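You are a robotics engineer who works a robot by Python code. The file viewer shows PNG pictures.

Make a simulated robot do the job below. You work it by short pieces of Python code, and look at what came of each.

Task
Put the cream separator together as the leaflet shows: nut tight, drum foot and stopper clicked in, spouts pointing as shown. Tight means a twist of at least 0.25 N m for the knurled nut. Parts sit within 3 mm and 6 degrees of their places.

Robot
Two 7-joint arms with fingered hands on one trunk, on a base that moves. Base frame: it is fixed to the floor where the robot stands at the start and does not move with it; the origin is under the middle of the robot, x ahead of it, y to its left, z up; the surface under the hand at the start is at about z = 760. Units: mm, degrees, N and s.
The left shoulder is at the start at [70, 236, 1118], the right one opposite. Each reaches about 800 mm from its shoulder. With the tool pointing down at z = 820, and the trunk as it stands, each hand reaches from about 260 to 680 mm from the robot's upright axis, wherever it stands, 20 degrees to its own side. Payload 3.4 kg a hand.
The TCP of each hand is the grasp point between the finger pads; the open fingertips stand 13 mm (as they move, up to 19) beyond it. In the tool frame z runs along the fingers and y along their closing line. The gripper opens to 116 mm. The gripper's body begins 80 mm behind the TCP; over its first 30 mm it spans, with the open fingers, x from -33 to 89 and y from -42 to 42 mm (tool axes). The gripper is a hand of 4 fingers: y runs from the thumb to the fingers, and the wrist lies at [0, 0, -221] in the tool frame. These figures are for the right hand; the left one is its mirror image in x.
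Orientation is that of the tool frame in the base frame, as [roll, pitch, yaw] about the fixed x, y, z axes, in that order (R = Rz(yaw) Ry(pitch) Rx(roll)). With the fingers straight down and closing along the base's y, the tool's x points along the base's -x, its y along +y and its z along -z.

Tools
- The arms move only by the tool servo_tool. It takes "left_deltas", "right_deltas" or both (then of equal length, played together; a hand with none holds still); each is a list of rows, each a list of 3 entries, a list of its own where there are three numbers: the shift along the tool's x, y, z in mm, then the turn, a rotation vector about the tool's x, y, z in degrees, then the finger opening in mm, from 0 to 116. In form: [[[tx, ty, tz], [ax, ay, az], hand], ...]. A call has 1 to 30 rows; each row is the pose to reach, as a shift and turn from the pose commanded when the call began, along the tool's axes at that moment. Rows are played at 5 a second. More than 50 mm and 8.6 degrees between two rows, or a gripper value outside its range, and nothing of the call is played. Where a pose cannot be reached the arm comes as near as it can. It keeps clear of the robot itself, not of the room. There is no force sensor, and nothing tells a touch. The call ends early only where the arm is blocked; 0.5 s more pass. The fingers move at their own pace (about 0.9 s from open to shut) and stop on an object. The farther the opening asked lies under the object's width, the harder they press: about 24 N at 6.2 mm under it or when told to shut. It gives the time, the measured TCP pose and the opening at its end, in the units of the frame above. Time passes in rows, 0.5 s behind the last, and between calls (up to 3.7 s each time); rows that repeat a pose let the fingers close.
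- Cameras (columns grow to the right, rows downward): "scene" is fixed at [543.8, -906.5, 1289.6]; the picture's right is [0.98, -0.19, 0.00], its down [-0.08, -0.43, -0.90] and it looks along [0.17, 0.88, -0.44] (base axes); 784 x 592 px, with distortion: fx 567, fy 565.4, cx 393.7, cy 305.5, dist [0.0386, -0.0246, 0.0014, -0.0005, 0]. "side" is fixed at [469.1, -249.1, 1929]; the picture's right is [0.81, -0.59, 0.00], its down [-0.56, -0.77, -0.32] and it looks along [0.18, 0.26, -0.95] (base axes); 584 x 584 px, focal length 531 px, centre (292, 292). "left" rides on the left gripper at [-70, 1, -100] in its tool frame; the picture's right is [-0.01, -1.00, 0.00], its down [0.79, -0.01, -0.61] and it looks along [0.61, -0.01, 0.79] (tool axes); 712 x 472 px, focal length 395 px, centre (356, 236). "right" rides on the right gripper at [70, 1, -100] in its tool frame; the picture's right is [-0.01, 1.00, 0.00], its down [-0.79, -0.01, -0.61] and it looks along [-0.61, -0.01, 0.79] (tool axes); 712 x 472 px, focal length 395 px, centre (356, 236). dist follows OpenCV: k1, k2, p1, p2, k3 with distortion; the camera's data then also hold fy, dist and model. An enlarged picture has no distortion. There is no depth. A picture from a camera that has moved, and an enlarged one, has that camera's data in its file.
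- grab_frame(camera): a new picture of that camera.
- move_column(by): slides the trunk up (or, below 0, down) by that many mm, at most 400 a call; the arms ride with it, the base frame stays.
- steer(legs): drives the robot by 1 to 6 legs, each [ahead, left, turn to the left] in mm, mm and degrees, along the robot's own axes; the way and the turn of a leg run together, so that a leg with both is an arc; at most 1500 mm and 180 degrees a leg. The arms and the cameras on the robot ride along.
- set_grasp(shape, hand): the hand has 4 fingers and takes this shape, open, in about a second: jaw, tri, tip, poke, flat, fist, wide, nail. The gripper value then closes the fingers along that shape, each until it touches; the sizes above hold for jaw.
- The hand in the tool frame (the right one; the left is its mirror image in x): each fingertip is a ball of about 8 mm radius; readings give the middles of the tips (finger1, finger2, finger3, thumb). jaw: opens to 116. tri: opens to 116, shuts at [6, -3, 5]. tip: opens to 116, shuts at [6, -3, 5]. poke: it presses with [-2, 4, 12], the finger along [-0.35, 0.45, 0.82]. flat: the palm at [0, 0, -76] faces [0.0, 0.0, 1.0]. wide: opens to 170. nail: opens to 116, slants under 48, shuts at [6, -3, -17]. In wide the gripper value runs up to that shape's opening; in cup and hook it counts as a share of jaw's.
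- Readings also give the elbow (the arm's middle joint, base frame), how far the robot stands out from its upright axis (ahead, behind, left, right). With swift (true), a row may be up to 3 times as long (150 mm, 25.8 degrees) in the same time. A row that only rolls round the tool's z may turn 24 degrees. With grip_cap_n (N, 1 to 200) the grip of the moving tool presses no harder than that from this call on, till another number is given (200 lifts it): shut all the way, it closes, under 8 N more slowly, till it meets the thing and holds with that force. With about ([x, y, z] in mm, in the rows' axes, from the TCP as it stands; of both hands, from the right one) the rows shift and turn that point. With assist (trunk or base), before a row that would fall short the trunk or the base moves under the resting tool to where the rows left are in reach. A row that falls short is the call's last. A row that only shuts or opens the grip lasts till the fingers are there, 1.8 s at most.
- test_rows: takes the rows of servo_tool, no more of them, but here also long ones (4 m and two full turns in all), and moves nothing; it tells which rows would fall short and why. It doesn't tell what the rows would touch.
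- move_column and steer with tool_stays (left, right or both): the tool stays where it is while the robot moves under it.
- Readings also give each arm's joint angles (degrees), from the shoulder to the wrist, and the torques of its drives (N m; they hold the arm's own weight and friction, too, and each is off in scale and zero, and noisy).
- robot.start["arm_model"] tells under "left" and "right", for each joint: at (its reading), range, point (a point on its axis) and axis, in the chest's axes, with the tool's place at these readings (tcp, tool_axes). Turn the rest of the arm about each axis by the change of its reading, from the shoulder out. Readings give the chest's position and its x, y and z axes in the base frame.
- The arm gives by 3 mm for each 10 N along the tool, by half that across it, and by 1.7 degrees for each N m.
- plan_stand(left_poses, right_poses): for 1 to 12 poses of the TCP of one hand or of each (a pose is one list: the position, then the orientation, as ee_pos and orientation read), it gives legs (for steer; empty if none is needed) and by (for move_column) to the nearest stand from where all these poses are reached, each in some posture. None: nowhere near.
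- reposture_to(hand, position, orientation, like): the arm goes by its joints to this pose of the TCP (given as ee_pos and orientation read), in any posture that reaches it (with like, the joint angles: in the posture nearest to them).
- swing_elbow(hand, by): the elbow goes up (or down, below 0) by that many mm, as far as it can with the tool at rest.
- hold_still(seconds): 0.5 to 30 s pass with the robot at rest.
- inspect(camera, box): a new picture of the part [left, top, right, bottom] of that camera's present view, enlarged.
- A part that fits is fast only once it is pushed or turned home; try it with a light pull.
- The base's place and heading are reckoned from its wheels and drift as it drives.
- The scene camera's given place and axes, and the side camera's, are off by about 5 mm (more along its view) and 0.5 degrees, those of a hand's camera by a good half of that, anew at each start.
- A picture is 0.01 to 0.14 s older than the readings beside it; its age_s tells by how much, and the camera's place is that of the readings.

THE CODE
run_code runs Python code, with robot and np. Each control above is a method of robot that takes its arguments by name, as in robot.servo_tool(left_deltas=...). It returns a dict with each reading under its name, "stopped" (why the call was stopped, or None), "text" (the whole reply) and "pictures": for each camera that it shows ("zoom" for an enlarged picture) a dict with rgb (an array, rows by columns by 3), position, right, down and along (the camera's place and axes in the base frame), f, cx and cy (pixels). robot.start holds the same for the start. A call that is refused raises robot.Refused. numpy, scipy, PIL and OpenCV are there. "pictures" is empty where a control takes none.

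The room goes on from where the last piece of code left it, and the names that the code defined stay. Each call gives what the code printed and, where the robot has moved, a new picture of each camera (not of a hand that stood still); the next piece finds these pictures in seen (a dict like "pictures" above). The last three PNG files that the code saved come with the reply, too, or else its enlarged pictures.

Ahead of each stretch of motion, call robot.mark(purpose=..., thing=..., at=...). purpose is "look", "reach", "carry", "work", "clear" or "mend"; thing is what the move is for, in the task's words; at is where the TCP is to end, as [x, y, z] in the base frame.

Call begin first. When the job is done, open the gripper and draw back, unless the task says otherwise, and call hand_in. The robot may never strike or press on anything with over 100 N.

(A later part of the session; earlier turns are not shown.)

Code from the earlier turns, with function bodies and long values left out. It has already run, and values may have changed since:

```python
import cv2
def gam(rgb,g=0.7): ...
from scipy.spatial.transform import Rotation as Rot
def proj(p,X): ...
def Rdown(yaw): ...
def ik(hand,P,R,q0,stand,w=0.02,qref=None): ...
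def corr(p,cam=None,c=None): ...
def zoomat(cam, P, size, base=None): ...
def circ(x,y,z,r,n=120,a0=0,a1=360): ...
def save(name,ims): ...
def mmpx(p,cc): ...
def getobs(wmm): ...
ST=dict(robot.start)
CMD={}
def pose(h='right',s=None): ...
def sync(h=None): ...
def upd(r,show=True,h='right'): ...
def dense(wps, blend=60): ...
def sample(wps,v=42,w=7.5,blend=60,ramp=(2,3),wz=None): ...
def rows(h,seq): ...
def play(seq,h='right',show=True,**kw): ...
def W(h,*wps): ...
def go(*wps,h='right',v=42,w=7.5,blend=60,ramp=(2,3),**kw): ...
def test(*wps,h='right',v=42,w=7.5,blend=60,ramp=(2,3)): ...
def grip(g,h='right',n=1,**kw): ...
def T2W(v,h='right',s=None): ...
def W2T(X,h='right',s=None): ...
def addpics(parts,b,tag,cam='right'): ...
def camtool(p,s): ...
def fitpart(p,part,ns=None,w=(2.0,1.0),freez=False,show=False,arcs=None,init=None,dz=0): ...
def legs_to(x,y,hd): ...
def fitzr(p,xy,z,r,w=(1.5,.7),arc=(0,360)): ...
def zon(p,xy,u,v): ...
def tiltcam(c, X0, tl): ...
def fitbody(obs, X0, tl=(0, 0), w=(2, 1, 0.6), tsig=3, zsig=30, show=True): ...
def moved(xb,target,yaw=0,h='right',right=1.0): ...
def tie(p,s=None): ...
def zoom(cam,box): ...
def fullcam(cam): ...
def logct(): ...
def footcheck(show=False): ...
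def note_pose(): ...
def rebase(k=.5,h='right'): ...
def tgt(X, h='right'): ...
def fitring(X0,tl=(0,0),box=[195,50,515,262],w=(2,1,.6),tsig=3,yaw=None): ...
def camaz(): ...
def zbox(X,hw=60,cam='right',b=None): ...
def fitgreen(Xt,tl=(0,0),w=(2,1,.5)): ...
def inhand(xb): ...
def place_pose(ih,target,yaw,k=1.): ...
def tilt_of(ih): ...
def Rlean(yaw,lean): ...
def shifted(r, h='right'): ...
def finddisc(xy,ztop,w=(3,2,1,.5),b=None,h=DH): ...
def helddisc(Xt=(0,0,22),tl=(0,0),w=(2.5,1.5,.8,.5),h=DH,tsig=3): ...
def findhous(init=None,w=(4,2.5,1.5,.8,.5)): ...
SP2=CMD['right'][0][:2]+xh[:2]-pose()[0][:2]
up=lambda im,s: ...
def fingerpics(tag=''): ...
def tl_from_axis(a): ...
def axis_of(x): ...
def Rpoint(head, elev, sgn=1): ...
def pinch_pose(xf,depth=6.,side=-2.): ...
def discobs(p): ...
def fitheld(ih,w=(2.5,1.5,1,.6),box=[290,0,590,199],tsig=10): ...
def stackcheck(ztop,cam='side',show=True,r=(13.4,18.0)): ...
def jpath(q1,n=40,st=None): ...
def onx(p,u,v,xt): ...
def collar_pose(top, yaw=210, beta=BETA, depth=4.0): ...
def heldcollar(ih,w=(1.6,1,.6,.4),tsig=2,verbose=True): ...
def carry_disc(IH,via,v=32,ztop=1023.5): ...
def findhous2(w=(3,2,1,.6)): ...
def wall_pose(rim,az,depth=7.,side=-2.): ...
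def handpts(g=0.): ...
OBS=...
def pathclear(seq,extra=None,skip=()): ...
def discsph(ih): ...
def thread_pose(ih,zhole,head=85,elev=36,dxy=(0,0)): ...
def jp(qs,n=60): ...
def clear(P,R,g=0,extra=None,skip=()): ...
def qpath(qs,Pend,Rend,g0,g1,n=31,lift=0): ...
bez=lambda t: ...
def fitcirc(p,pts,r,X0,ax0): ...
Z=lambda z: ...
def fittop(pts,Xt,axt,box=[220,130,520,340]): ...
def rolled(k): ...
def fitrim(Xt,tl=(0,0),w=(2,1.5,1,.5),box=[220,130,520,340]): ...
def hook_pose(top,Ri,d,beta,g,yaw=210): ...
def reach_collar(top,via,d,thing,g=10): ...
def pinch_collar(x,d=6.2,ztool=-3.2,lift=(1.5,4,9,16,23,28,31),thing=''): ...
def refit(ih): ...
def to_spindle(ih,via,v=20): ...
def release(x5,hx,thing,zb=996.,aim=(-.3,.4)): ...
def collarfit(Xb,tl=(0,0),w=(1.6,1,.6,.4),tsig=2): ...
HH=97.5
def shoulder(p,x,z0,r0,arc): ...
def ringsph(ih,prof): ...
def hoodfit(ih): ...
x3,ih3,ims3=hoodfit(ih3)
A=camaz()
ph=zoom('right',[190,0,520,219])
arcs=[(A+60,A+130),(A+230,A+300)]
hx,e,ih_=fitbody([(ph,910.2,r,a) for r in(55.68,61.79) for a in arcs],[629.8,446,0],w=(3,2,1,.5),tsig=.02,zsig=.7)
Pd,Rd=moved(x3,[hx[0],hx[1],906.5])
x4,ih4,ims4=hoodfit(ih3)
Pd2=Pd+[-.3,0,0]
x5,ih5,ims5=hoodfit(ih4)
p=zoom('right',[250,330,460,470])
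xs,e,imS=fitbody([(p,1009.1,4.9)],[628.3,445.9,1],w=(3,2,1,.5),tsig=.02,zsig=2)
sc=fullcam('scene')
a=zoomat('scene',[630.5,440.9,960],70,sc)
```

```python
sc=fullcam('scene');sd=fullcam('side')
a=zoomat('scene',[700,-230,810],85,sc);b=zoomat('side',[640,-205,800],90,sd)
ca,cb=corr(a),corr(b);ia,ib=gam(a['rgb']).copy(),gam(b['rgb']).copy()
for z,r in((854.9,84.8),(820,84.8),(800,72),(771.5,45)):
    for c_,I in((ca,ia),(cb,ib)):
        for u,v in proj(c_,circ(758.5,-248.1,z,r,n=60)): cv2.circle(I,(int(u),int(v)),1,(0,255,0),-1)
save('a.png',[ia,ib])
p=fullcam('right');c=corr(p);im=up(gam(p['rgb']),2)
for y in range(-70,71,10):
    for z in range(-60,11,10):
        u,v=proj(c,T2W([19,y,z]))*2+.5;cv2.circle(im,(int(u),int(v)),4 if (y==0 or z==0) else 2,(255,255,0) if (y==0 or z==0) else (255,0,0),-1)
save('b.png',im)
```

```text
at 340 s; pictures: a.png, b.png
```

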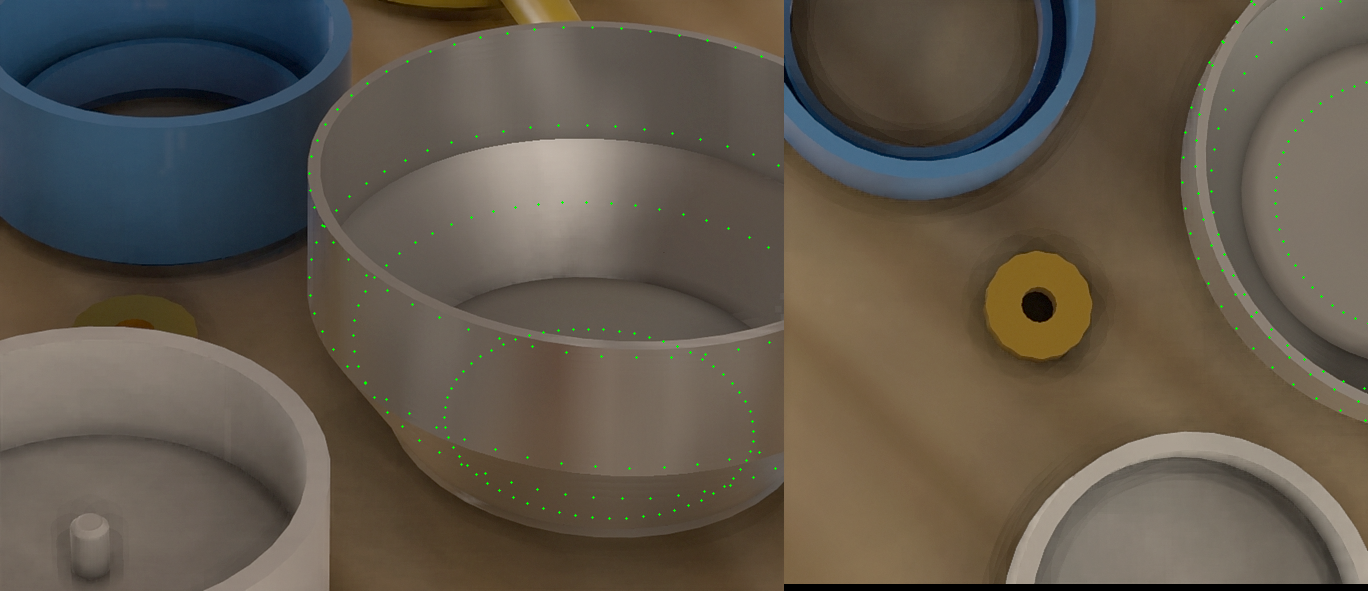

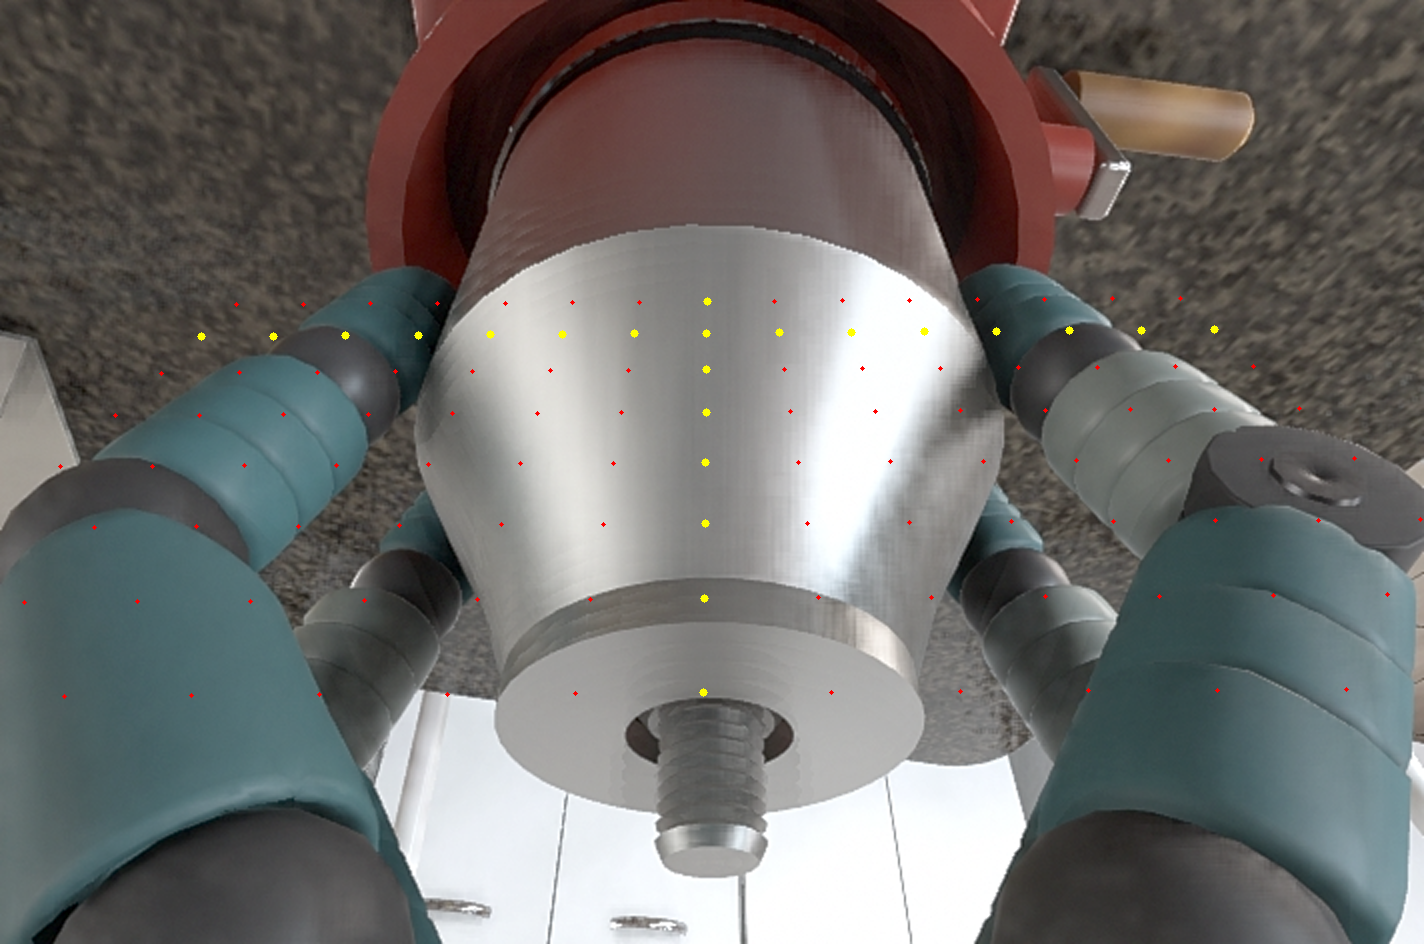

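```python
def fingersph(ty):
    py=np.interp(ty,[3.5,21,42.3,66],[37.5,46.3,56,64]);pz=np.interp(ty,[3.5,21,42.3,66],[-32,-36,-42,-48]);dy=np.interp(ty,[3.5,42.3,66],[15.7,47,66]);S=[]
    ch=np.array([[ty,4.8,8],[dy,-13,8.5],[py,pz,11],[29,-78,12]])
    for sx in(19,-19):
        for sy in(1,-1):
            for i in range(3):
                for t in(0,.33,.67): q=ch[i]*(1-t)+ch[i+1]*t;S.append((sx,sy*q[0],q[1],q[2]))
    for x_ in(-21,0,21):
        for y_ in(-30,0,30): S.append((x_,y_,-88,12))
    S+=[(72,0,-100,20)]
    return np.array(S)
NUT0=np.array([628.52,-200.48]);OB2=[(652.96,-94.77,61.7,771,828.4),(758.54,-248.08,84.8,817,855),(601.94,-315.78,61.7,771,828.4)]
def cl2(P,R,ty):
    S=fingersph(ty);X=P+S[:,:3]@R.T;o=[]
    for x_,y_,r,z0,z1 in OB2:
        dr=np.hypot(X[:,0]-x_,X[:,1]-y_)-r;dz=np.maximum(X[:,2]-z1,0)
        o.append((np.where(dr>0,np.hypot(dr,dz),np.where(dz>0,dz,dr))-S[:,3]).min())
    return np.array(o)
res=[]
for yaw in range(200,380,2):
    for rx in(-6,-3,0,3,6):
        for ry in(-6,-3,0,3,6):
            if abs(rx)+abs(ry)>6: continue
            R=Rdown(yaw)@Rot.from_rotvec(np.radians([rx,ry,0])).as_matrix();P=np.r_[NUT0,782.5]-R@[0,0,4.8]
            c_=cl2(P,R,20.3);res.append((c_.min(),yaw,rx,ry,c_.round(1)))
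res.sort(key=lambda t:-t[0]);[print(r_) for r_ in res[:5]];print([r_ for r_ in res if r_[2]==0 and r_[3]==0][:2])
res=[]
for yaw in range(0,360,3):
    for ln in range(-45,46,5):
        R=Rlean(yaw,ln);P=np.r_[NUT0,782.5]-R@[19,0,4.8]
        if (P+R@[-19,0,4.8])[2]<781.5: continue
        c_=cl2(P,R,29);res.append((c_.min(),yaw,ln,c_.round(1)))
res.sort(key=lambda t:-t[0]);[print(r_) for r_ in res[:5]];print([r_ for r_ in res if r_[2]==0][:2])
```

```text
(np.float64(3.0042220044877297), 250, 6, 0, array([19.3,  3. , 28.9]))
(np.float64(2.203263994659423), 248, 6, 0, array([18.5,  2.2, 27.7]))
(np.float64(2.110175723377168), 252, 6, 0, array([20. ,  2.1, 29.7]))
(np.float64(1.3670729263450028), 246, 6, 0, array([17.7,  1.4, 26.3]))
(np.float64(1.281104916335238), 254, 6, 0, array([20.8,  1.3, 30.4]))
[(np.float64(-1.4099852765246226), 250, 0, 0, array([19.3, -1.4, 28.9])), (np.float64(-2.24510818993555), 248, 0, 0, array([18.5, -2.2, 28.1]))]
(np.float64(-2.643920749787881), 270, 0, array([-1.8, -2.6, 39.2]))
(np.float64(-3.125864290105369), 36, 15, array([ 1.2, -3.1, -2.4]))
(np.float64(-3.3285602523899485), 273, 5, array([-3.3, -3.3, 33.9]))
(np.float64(-3.3291692386108025), 111, 25, array([-2.9, -3.3,  4. ]))
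(np.float64(-3.446518671082785), 42, 10, array([ 9.6, -3.4, -2.8]))
[(np.float64(-2.643920749787881), 270, 0, array([-1.8, -2.6, 39.2])), (np.float64(-3.857844598962867), 273, 0, array([-3.9, -1.2, 39.3]))]
at 340 s; pictures: none, as the robot has not moved
```

```python
OBS['cone']=(*SP2,25,998);OBS['cone2']=(*SP2,34,978);OBS['cone3']=(*SP2,42,959);OBS['spin']=(*SP2,6,1010)
Pc,Rc=CMD['right'];NU=np.array([634.7,-194.3]);Rn=Rdown(250)
Pg=np.r_[NU,787.3]+6.2*Rn[:,1];Pk=Pg+[0,0,50]
s1=[(Pc+[0,0,1.5],Rc,86),(Pc+[0,0,3],Rc,86)]+sample([(Pc+[0,0,3],Rc,86),(Pc+[0,0,85],Rc,86)],30,7.5,0,(1,0))
robot.mark(purpose='clear',thing='drum hood',at=(Pc+[0,0,85]).round(1).tolist());play(s1,show=False)
seq=sample(W('right',([640,350,1050],Rlean(215,8),80),(Pk+[0,70,130],Rn,36),(Pk+[0,0,60],Rn,36),(Pk,Rn,36)),44,7.5,[50,70,25],(1,3));print(len(seq),pathclear(seq))
tr=robot.test_rows(right_deltas=rows('right',seq+[(Pg+[0,0,20],Rn,36),(Pg,Rn,36)]))['text'];print(tr)
if tr.startswith('every'):
    robot.mark(purpose='reach',thing='knurled nut',at=Pg.round(1).tolist());play(seq)
    p=zbox([*NU,784],hw=70);x,e,ims=fitbody([(p,15,6.2),(p,15,18.7)],[*NU,771.5],w=(4,2.5,1.5,1,.5),tsig=.05);print(x,e);save('a.png',up(ims[0],1.5))
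```

```text
19 {'cone': (26.3, 0), 'spin': (23.5, 1), 'blue': (17.4, 18), 'bowl': (9.0, 18), 'cham': (28.7, 18)}
right hand would fall short: row 9, 10, 11, 12, 13, 14, 15, 16, 17, 18, 19, 20, 21 (row 9: joint 4 at its end (1 is at the shoulder); short by 21.0 mm and 1.0 degrees; another posture of the arm reaches the last pose; with assist the robot looks for a place from which the rows are in reach)
right fingertips at the last pose, as now bent (base frame): [[574.0, -193.0, 783.0], [587.0, -157.0, 783.0], [683.0, -192.0, 783.0], [670.0, -228.0, 784.0]]
at 342 s; pictures: scene, right, side
```

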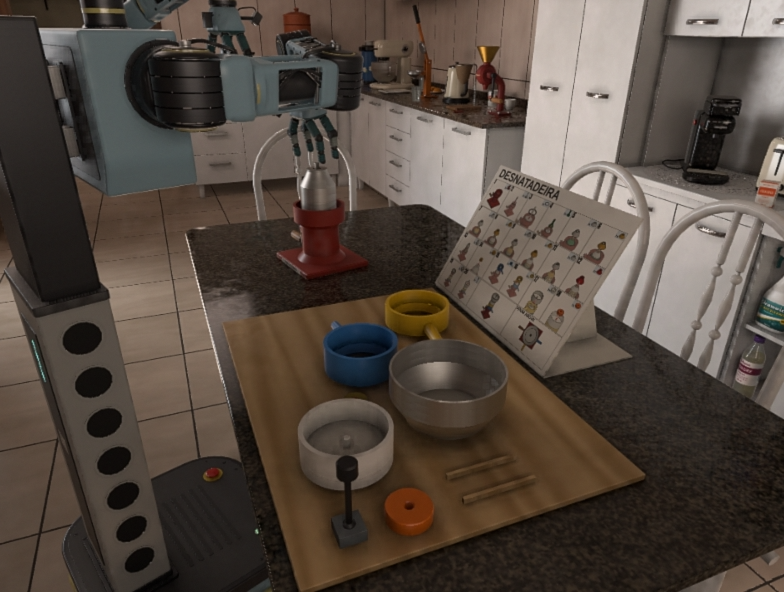

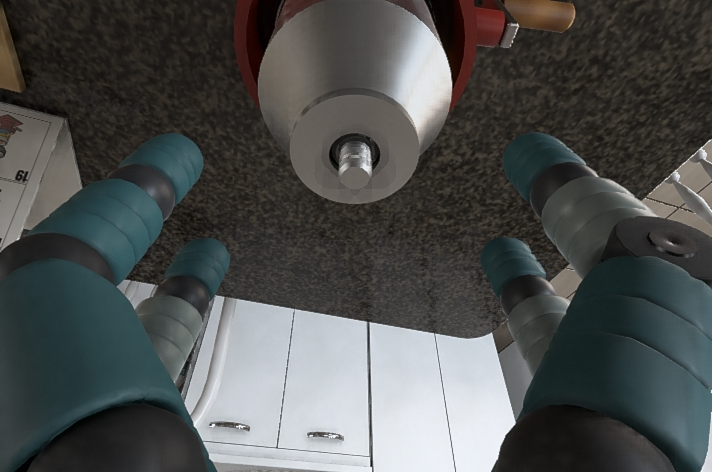

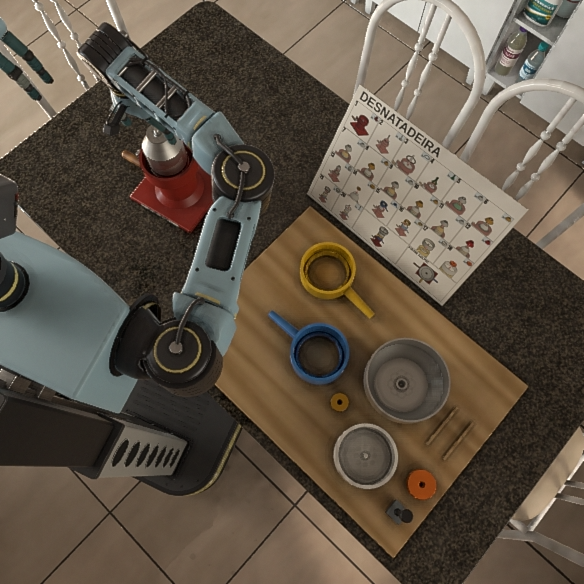

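```python
print(ST['chest position'],ST.get('trunk travel left (down, up)'))
for zc in(1285,1310,1330):
    st=(258.8,120.4,30.8,zc);q=np.array(ST['right_joint angles']);out=[]
    for P_,yaw in(([640,350,1090],215),([660,100,1000],235),([645,-110,950],248),(Pk+[0,0,50],250),(Pk,250),(Pg,250),([645,-110,930],260),([670,150,1000],300),([*SP2,1040],340),([*SP2,1012],340)):
        q,er,el=ik('right',P_,Rdown(yaw),q,st);out.append((round(q[3]),round(q[5]),round(q[6]),round(er)))
    print(zc,out)
```

```text
[258.2, 120.9, 1214.6] [-724.0, 216.0]
1285 [(90, -99, -20, 0), (135, -85, -49, 0), (141, -60, -100, 3), (130, -42, -113, 0), (122, -35, -105, 0), (113, -28, -95, 0), (140, -57, -110, 0), (126, -85, -111, 0), (59, -90, -153, 0), (58, -87, -154, 0)]
1310 [(91, -96, -20, 0), (133, -82, -49, 0), (139, -57, -97, 0), (126, -38, -109, 0), (118, -32, -100, 0), (108, -24, -89, 0), (137, -54, -106, 0), (125, -82, -111, 0), (58, -88, -154, 0), (56, -85, -155, 0)]
1330 [(90, -94, -20, 0), (132, -79, -49, 0), (137, -54, -94, 0), (123, -35, -105, 0), (114, -28, -96, 0), (104, -21, -83, 0), (134, -50, -103, 0), (124, -80, -111, 0), (57, -86, -154, 0), (54, -84, -155, 0)]
at 342 s; pictures: none, as the robot has not moved
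```

```python
robot.mark(purpose='reach',thing='knurled nut',at=Pg.round(1).tolist())
Pb,Rb_=CMD['right'];r=robot.move_column(by=112);shifted(r);print(pose()[0]-Pb);stand=(258.8,120.4,30.8,ST['chest position'][2])
seq=sample(W('right',([690,120,1030],Rlean(232,3),50),(Pk+[22,50,100],Rn,36),(Pk+[0,0,50],Rn,36),(Pk,Rn,36)),44,7.5,[120,50,22],(2,3));print(len(seq),pathclear(seq))
tr=robot.test_rows(right_deltas=rows('right',seq+[(Pg+[0,0,20],Rn,36),(Pg,Rn,36)]))['text'];print(tr)
if tr.startswith('every'):
    play(seq)
    p=zbox([*NU,784],hw=70);x,e,ims=fitbody([(p,15,6.2),(p,15,18.7)],[*NU,771.5],w=(4,2.5,1.5,1,.5),tsig=.05);print(x,e);save('a.png',up(ims[0],1.5))
```

```text
t 343.6 stop None right [ 628.1  445.7 1144.4] [-179.8, 9.3, -150.2] w 85.9 | err [0. 0. 0.] [0. 0. 0.]
  q [89.0, -3.0, -82.5, 72.4, 77.7, -94.6, -15.1] tq [12.61, -0.29, 6.89, 0.17, -0.08, -0.17, -0.31] elb [647.9, 122.9, 1325.7] chest [257.6, 121.7, 1330.2]
  tips [[18.5, 51.0, 5.0], [-19.3, 51.1, 5.0], [-19.7, -51.2, 4.2], [18.6, -51.5, 4.1]]
[  0.64   0.01 111.04]
20 {'blue': (17.4, 19), 'bowl': (9.0, 19), 'cham': (28.7, 19)}
every row is in reach
right fingertips at the last pose, as now bent (base frame): [[575.0, -191.0, 780.0], [588.0, -156.0, 780.0], [684.0, -190.0, 780.0], [671.0, -226.0, 781.0]]
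t 348.7 stop None right [ 630.5 -190.1  834.9] [179.7, 0.1, -109.8] w 36.3 | err [ 1.63  2.08 -2.4 ] [0.2  0.25 0.2 ]
  q [52.3, 99.8, -120.3, 114.0, 54.0, -27.9, -95.3] tq [1.44, 5.28, 3.23, 1.12, -0.1, -0.2, -0.22] elb [554.4, -295.4, 1331.0] chest [259.0, 118.7, 1330.6]
  tips [[19.5, 25.6, 4.6], [-18.8, 26.0, 4.7], [-18.9, -25.7, 4.2], [19.4, -26.5, 3.4]]
[ 634.45 -195.49  770.69   -0.      0.  ] 0.83
at 349 s; pictures: scene, right, left, side, a.png
```

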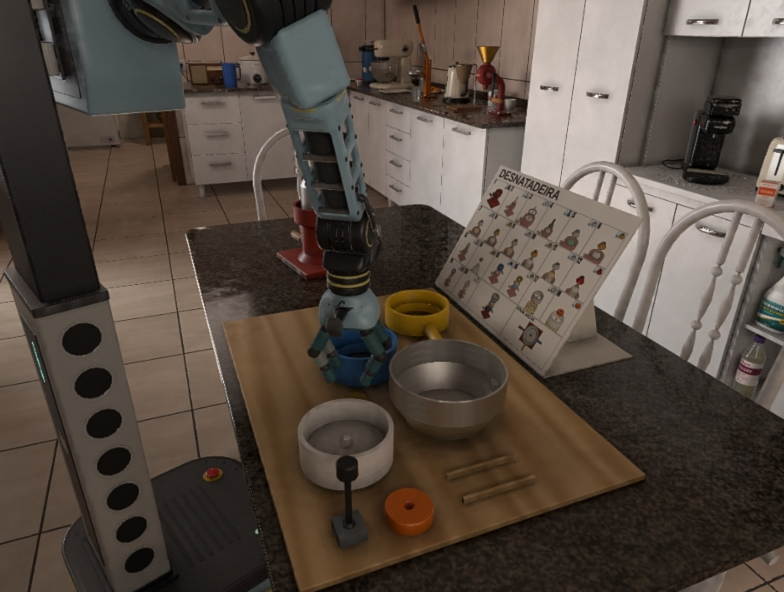

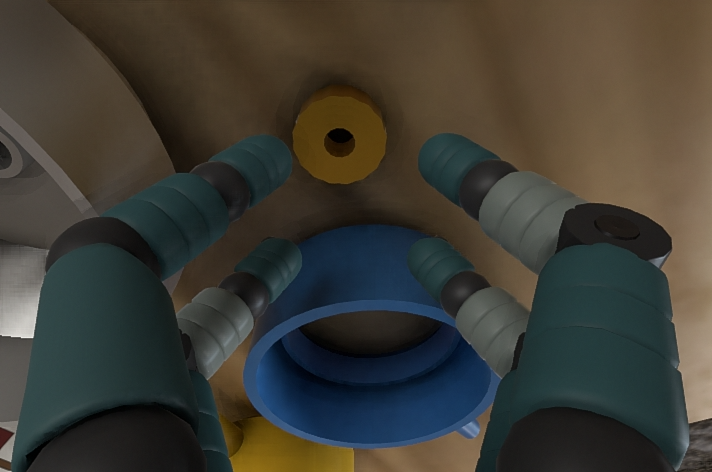

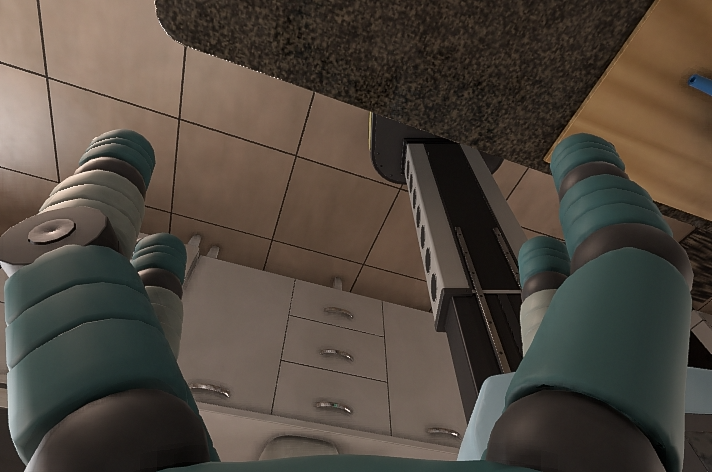

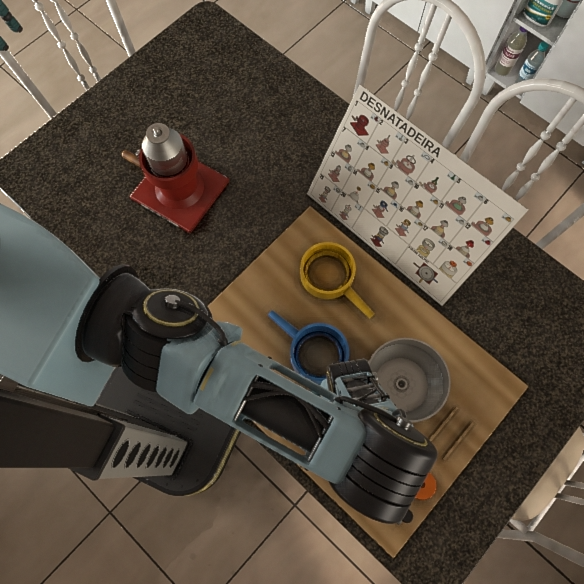

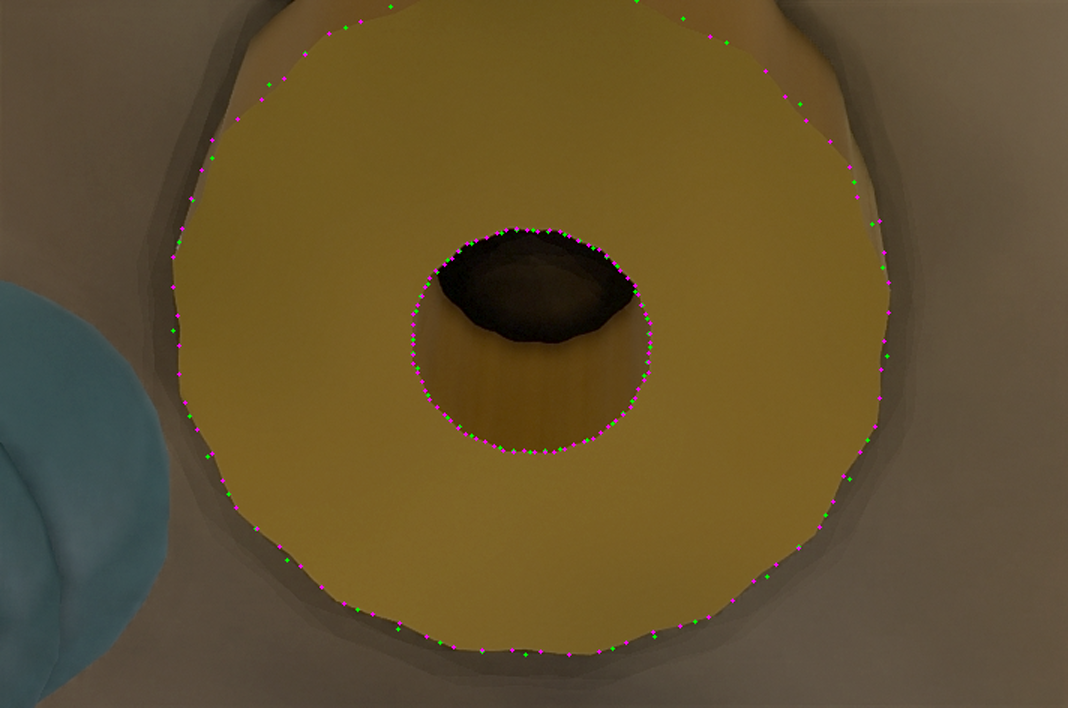

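```python
Pg=tgt(np.r_[x[:2],x[2]+15.4]+6.0*Rn[:,1])
play([(Pg+[0,0,dz],Rn,36) for dz in(40,27,15,6,1.5,0)])
def nutfit(X,tl=(0,0),w=(2.5,1.5,1,.6),tsig=2):
    p=zoom('right',[250,130,460,270]);A=camaz();x,e,ims=fitbody([(p,15,6.2),(p,15,18.6)],X,tl,w=w,tsig=tsig);ih=inhand(x);print('nut',x,e,'top in tool',ih[0]+15*ih[1],'axis',ih[1]*100);return x,ih,ims
x1,ih1,ims=nutfit(x[:3],tsig=.05);save('a.png',ims)
```

```text
t 350.3 stop None right [ 628.6 -192.9  786.8] [179.7, 0.1, -109.8] w 36.3 | err [ 1.41  2.62 -1.69] [0.2  0.25 0.2 ]
  q [49.4, 88.9, -124.4, 104.1, 46.6, -20.8, -83.5] tq [1.31, 5.41, 2.32, 0.18, -0.01, -0.11, -0.28] elb [584.7, -275.6, 1296.9] chest [259.2, 118.8, 1330.6]
  tips [[19.5, 25.6, 4.6], [-18.8, 26.0, 4.7], [-18.9, -25.7, 4.2], [19.4, -26.5, 3.4]]
nut [ 634.67 -195.96  770.49   -0.      0.  ] 0.62 top in tool [ 0.82 -6.75  1.27] axis [  -0.18    0.52 -100.  ]
at 350 s; pictures: scene, right, side, a.png
```

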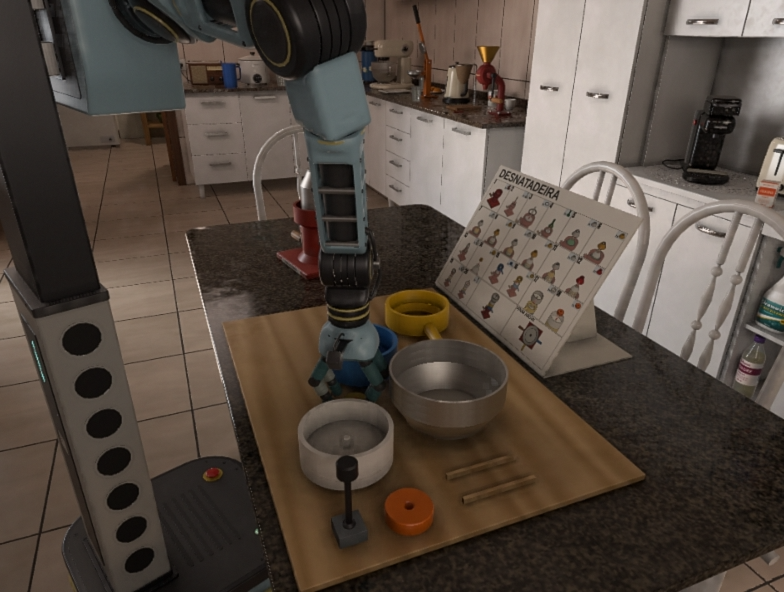

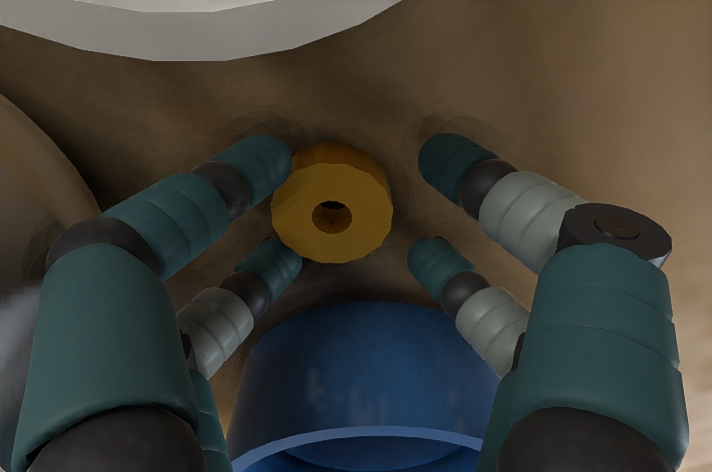

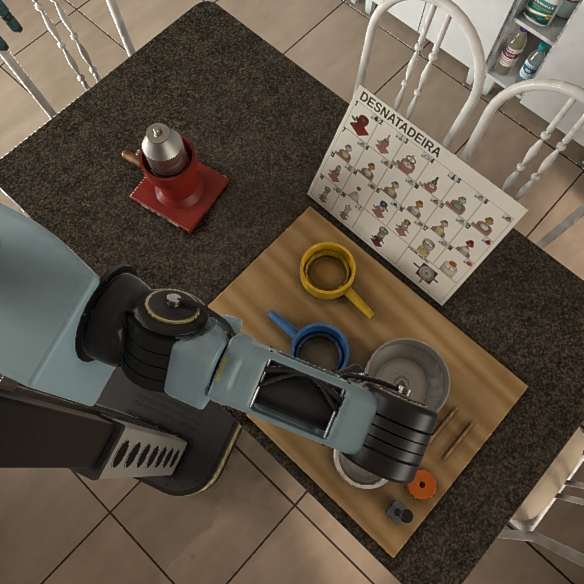

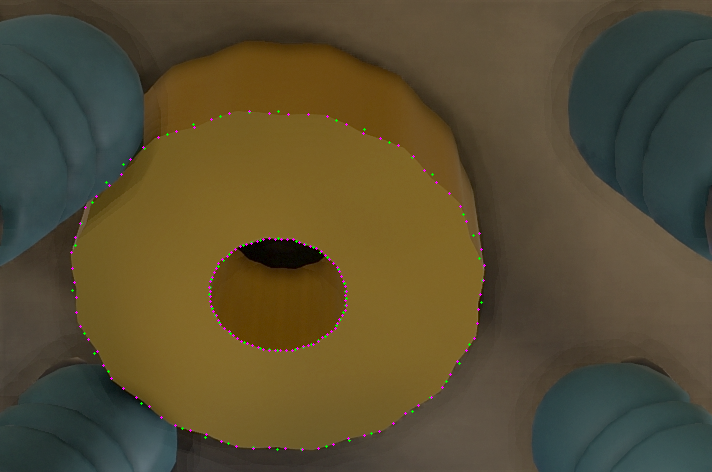

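```python
Pq=Pg+Rn@[0.6,-1.0,1.7]
play([(Pq,Rn,31),(Pq,Rn,26),(Pq,Rn,21),(Pq,Rn,0),(Pq,Rn,0),(Pq,Rn,0)],grip_cap_n=12)
x2,ih2,ims=nutfit(T2W([0,-1.5,14.5]),w=(4,2.5,1.5,1,.6));save('a.png',ims)
```

```text
t 352.5 stop None right [ 629.4 -195.2  784.3] [179.7, 0.1, -109.8] w 22.2 | err [ 1.48  1.22 -2.49] [0.2  0.25 0.2 ]
  q [49.2, 88.4, -124.4, 103.4, 46.8, -20.4, -83.4] tq [1.7, 5.92, 2.09, 0.69, 0.02, -0.19, -0.29] elb [586.2, -278.4, 1299.6] chest [259.2, 118.7, 1330.6]
  tips [[19.1, 14.0, 3.3], [-18.4, 12.9, 2.5], [-18.3, -14.6, 2.4], [18.9, -16.0, 2.5]]
nut [ 629.89 -196.59  770.41   -0.02    0.37] 0.56 top in tool [ 1.1  -1.01 -1.12] axis [  -0.42   -0.07 -100.  ]
at 352 s; pictures: scene, right, side, a.png
```

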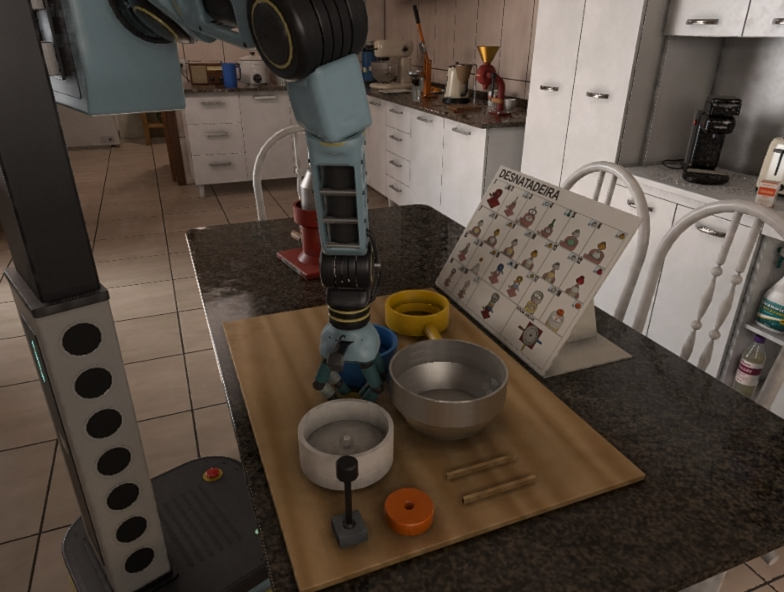

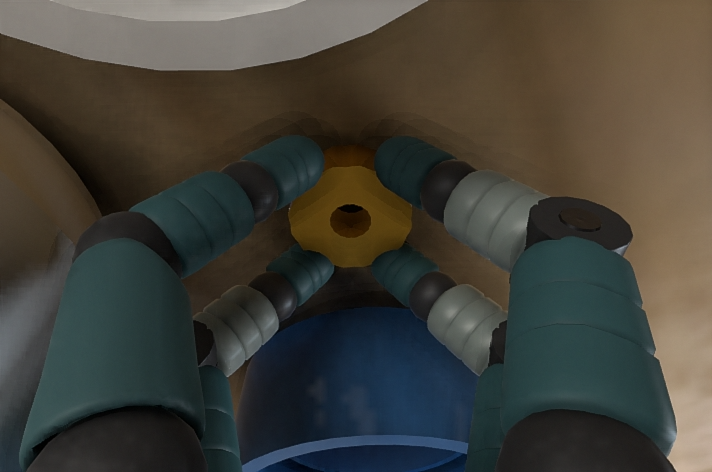

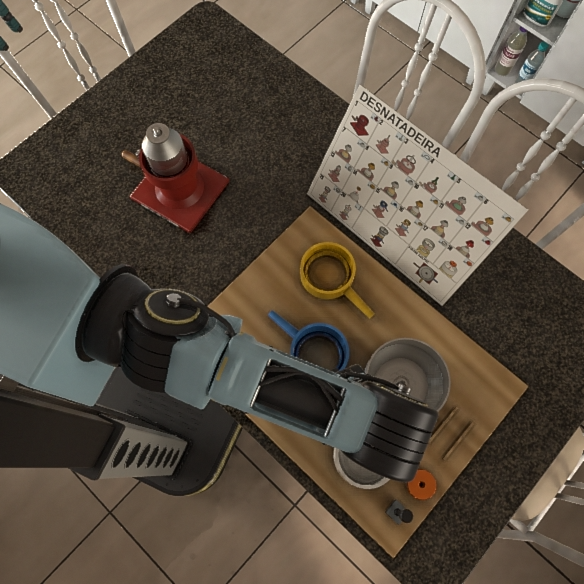

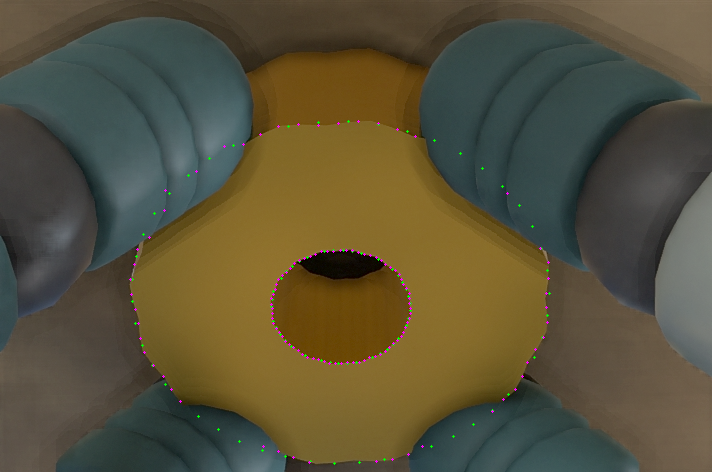

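```python
robot.mark(purpose='carry',thing='knurled nut onto the spindle',at=[*SP2,1022])
play([(Pq+[0,0,dz]+Rn[:,1]*min(dz*.1,2),Rn,0) for dz in(2,7,16,30,48,66,78,82)])
x3,ih3,ims=nutfit(T2W(ih2[0]),tl_from_axis(pose()[1]@ih2[1]));save('a.png',ims)
```

```text
t 354.5 stop None right [ 627.6 -195.   867. ] [179.7, 0.1, -109.8] w 22.0 | err [ 1.56  0.74 -1.79] [0.2  0.25 0.2 ]
  q [49.3, 106.8, -114.3, 119.9, 57.9, -30.9, -100.8] tq [0.34, 6.51, 3.91, 1.04, 0.09, -0.15, -0.3] elb [532.9, -304.5, 1353.1] chest [259.0, 118.6, 1330.6]
  tips [[19.4, 12.9, 3.8], [-18.4, 12.9, 2.5], [-19.4, -13.9, 2.9], [18.9, -16.0, 2.5]]
nut [ 628.02 -196.11  853.06    0.08    0.12] 0.51 top in tool [ 0.9  -0.8  -1.06] axis [  -0.12    0.29 -100.  ]
at 355 s; pictures: scene, right, side, a.png
```

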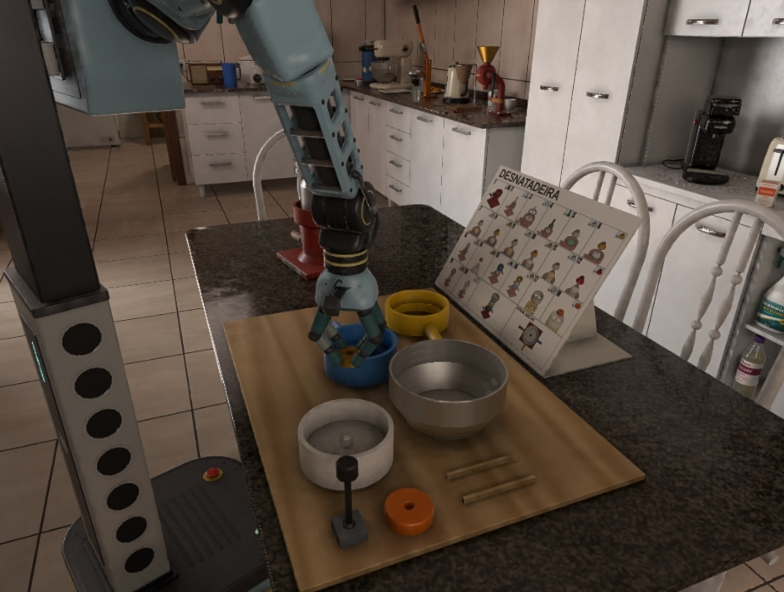

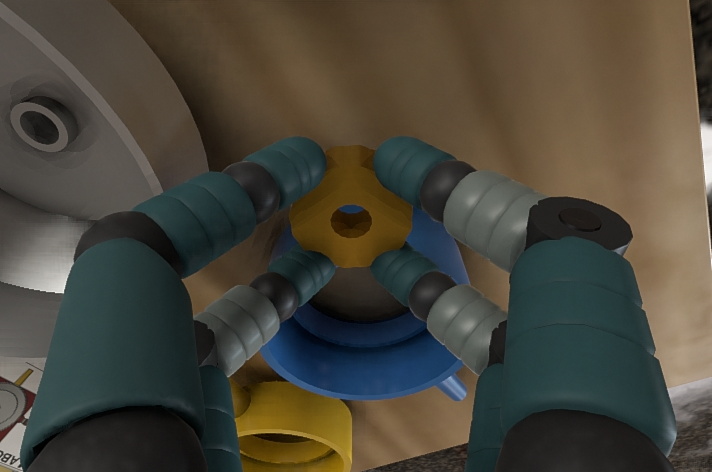

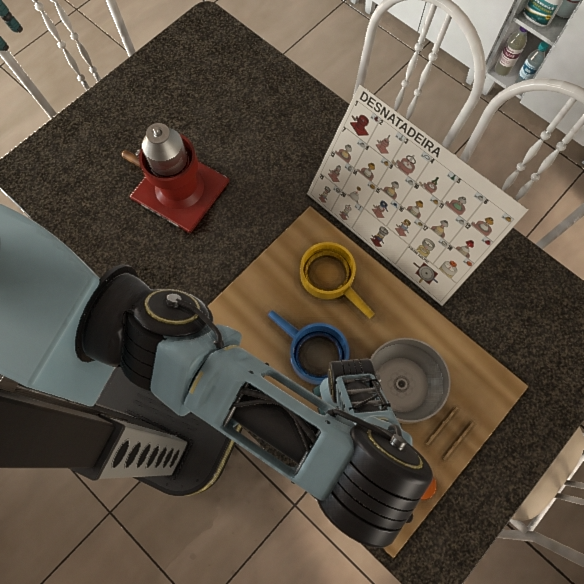

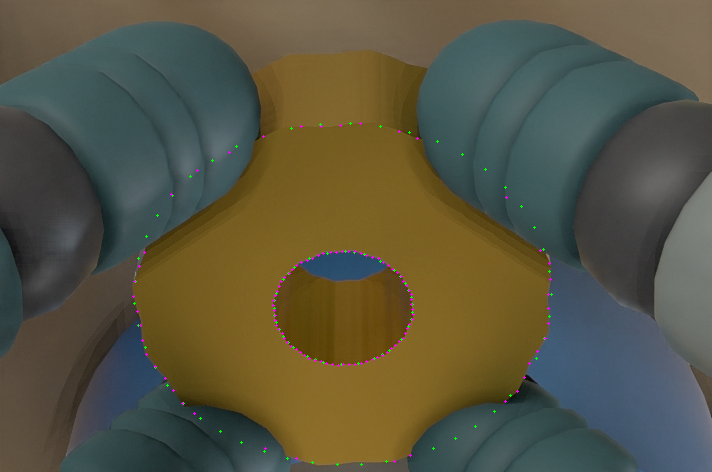

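```python
CMD['right']=(CMD['right'][0]+[1.5,1.2,-1.8],Rot.from_rotvec(np.radians([.2,.25,.2])).as_matrix()@CMD['right'][1])
SP3=np.array([628.8,445.9])
Pe,Re=place_pose(ih3,[*SP3,1062],342)
wp=[([650,-110,930],Rdown(262),0),([672,150,1030],Rdown(302),0),(Pe,Re,0)]
seq=sample(W('right',*wp),34,7.5,[60,120],(3,4));print(len(seq),pathclear([(s[0],s[1],22) for s in seq]))
tr=robot.test_rows(right_deltas=rows('right',seq))['text'];print(tr)
if tr.startswith('every'):
    play(seq)
    x4,ih4,ims=nutfit(T2W(ih3[0]),tl_from_axis(pose()[1]@ih3[1]))
    p=zoom('right',[270,40,440,153]);A=camaz()
    xs,e,imS=fitbody([(p,1009.6,4.9),(p,996.3,23.9,(A+90,A+270))],[*SP3,0],w=(3,2,1,.5),tsig=.02,zsig=2);print('spindle',xs,e);save('a.png',ims+imS)
```

```text
24 {'blue': (34.8, 0), 'bowl': (35.0, 0)}
every row is in reach
right fingertips at the last pose, as now bent (base frame): [[641.0, 427.0, 1074.0], [605.0, 438.0, 1074.0], [613.0, 464.0, 1073.0], [650.0, 454.0, 1074.0]]
t 360.0 stop None right [ 626.2  445.3 1076.2] [179.8, -0.1, -17.9] w 21.8 | err [-1.49 -0.11  0.26] [-0.09 -0.15  0.1 ]
  q [82.2, -6.8, -85.0, 60.3, 80.3, -91.4, -154.7] tq [13.62, -1.07, 6.08, 0.98, -0.07, -0.07, -0.32] elb [634.1, 139.3, 1297.8] chest [259.9, 122.7, 1329.6]
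  tips [[19.4, 12.9, 3.8], [-18.4, 12.9, 2.5], [-18.9, -14.1, 2.9], [19.0, -15.5, 3.4]]
nut [ 627.24  446.   1061.95   -0.09    0.32] 0.57 top in tool [ 0.84 -1.03 -0.75] axis [   0.65    0.03 -100.  ]
spindle [628.39 444.52   1.41  -0.     0.  ] 0.73
at 360 s; pictures: scene, right, side, a.png
```

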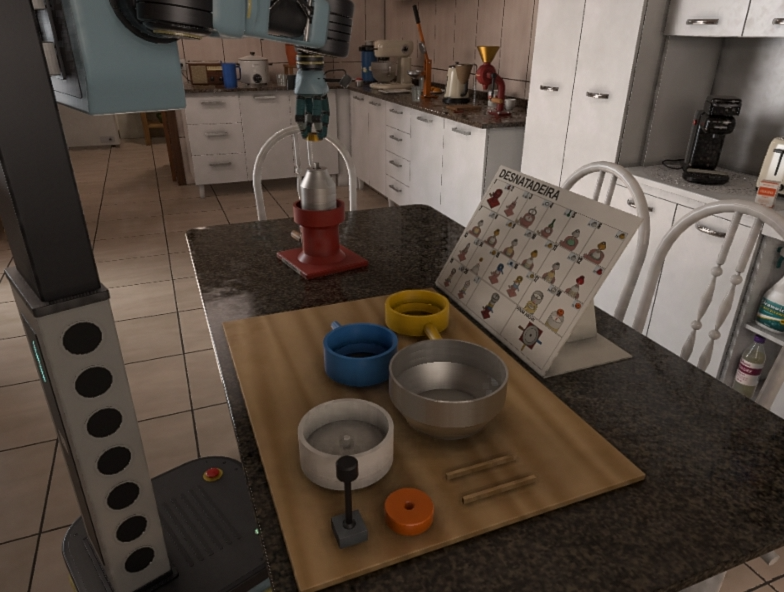

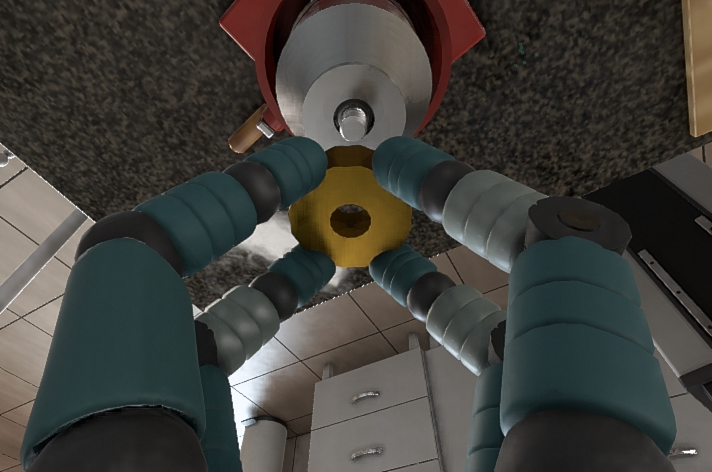

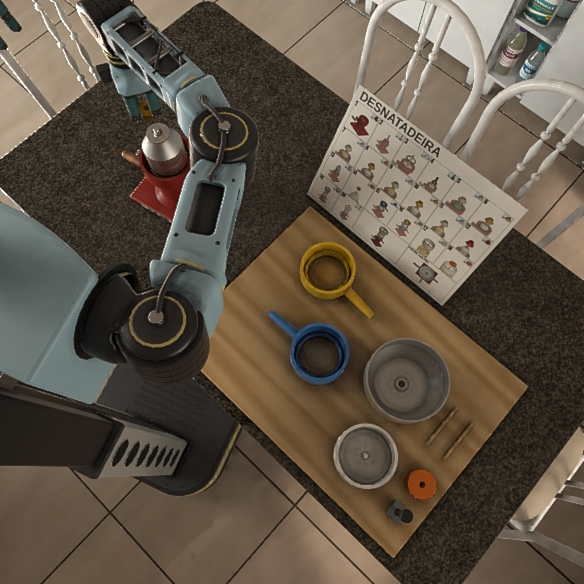

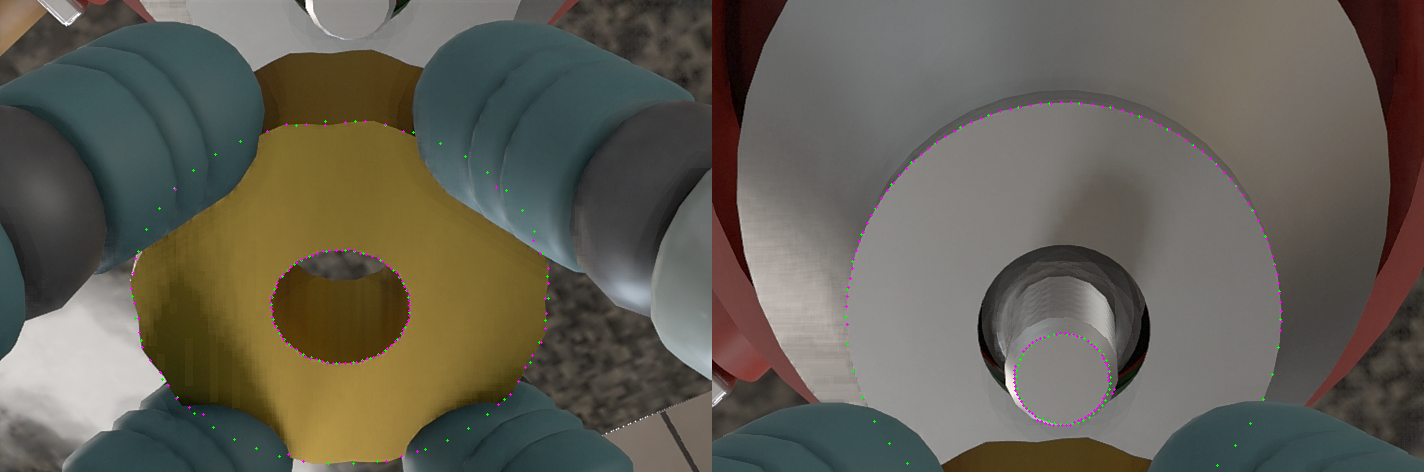

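```python
Pd,Rd=moved(x4,[xs[0],xs[1],1013.5],right=.5)
play([(Pd+[0,0,dz],Rd,0) for dz in(42,30,17,7,2,0)])
x5,ih5,ims=nutfit(T2W(ih4[0]),tl_from_axis(pose()[1]@ih4[1]))
def hoodref(init,zs=1.5):
    A=camaz();p=zoom('right',[170,0,540,245])
    xh,e,im=fitbody([(p,996.3,23.9,(A+140,A+220)),(p,957.5,41.75,(A+100,A+260)),(p,910.2,61.79,(A+70,A+130)),(p,910.2,61.79,(A+230,A+290))],init,w=(2.5,1.5,1,.5),tsig=.02,zsig=zs);print('hood ref',xh,e);return xh,im
xh,imh=hoodref(xs[:3]);save('a.png',ims+imh)
sc=fullcam('scene');a=zoomat('scene',[630.5,440.9,1000],40,sc);save('b.png',gam(a['rgb']))
```

```text
t 362.3 stop None right [ 627.1  445.3 1028. ] [179.8, -0.1, -17.9] w 21.8 | err [-1.71  1.38  0.5 ] [-0.13  0.01  0.1 ]
  q [77.4, -7.0, -87.5, 58.5, 77.1, -86.9, -155.8] tq [13.32, -1.73, 6.39, 1.35, -0.02, -0.17, -0.26] elb [628.8, 137.6, 1273.1] chest [259.9, 122.8, 1329.6]
  tips [[19.4, 12.9, 3.8], [-18.4, 12.9, 2.5], [-18.9, -14.1, 2.9], [19.0, -15.5, 3.4]]
nut [ 628.11  446.02 1013.74   -0.04    0.48] 0.56 top in tool [ 0.86 -1.04 -0.74] axis [   0.95    0.03 -100.  ]
hood ref [608.74 454.28   1.44   0.48   1.17] 0.38
at 362 s; pictures: scene, right, side, a.png, b.png
```

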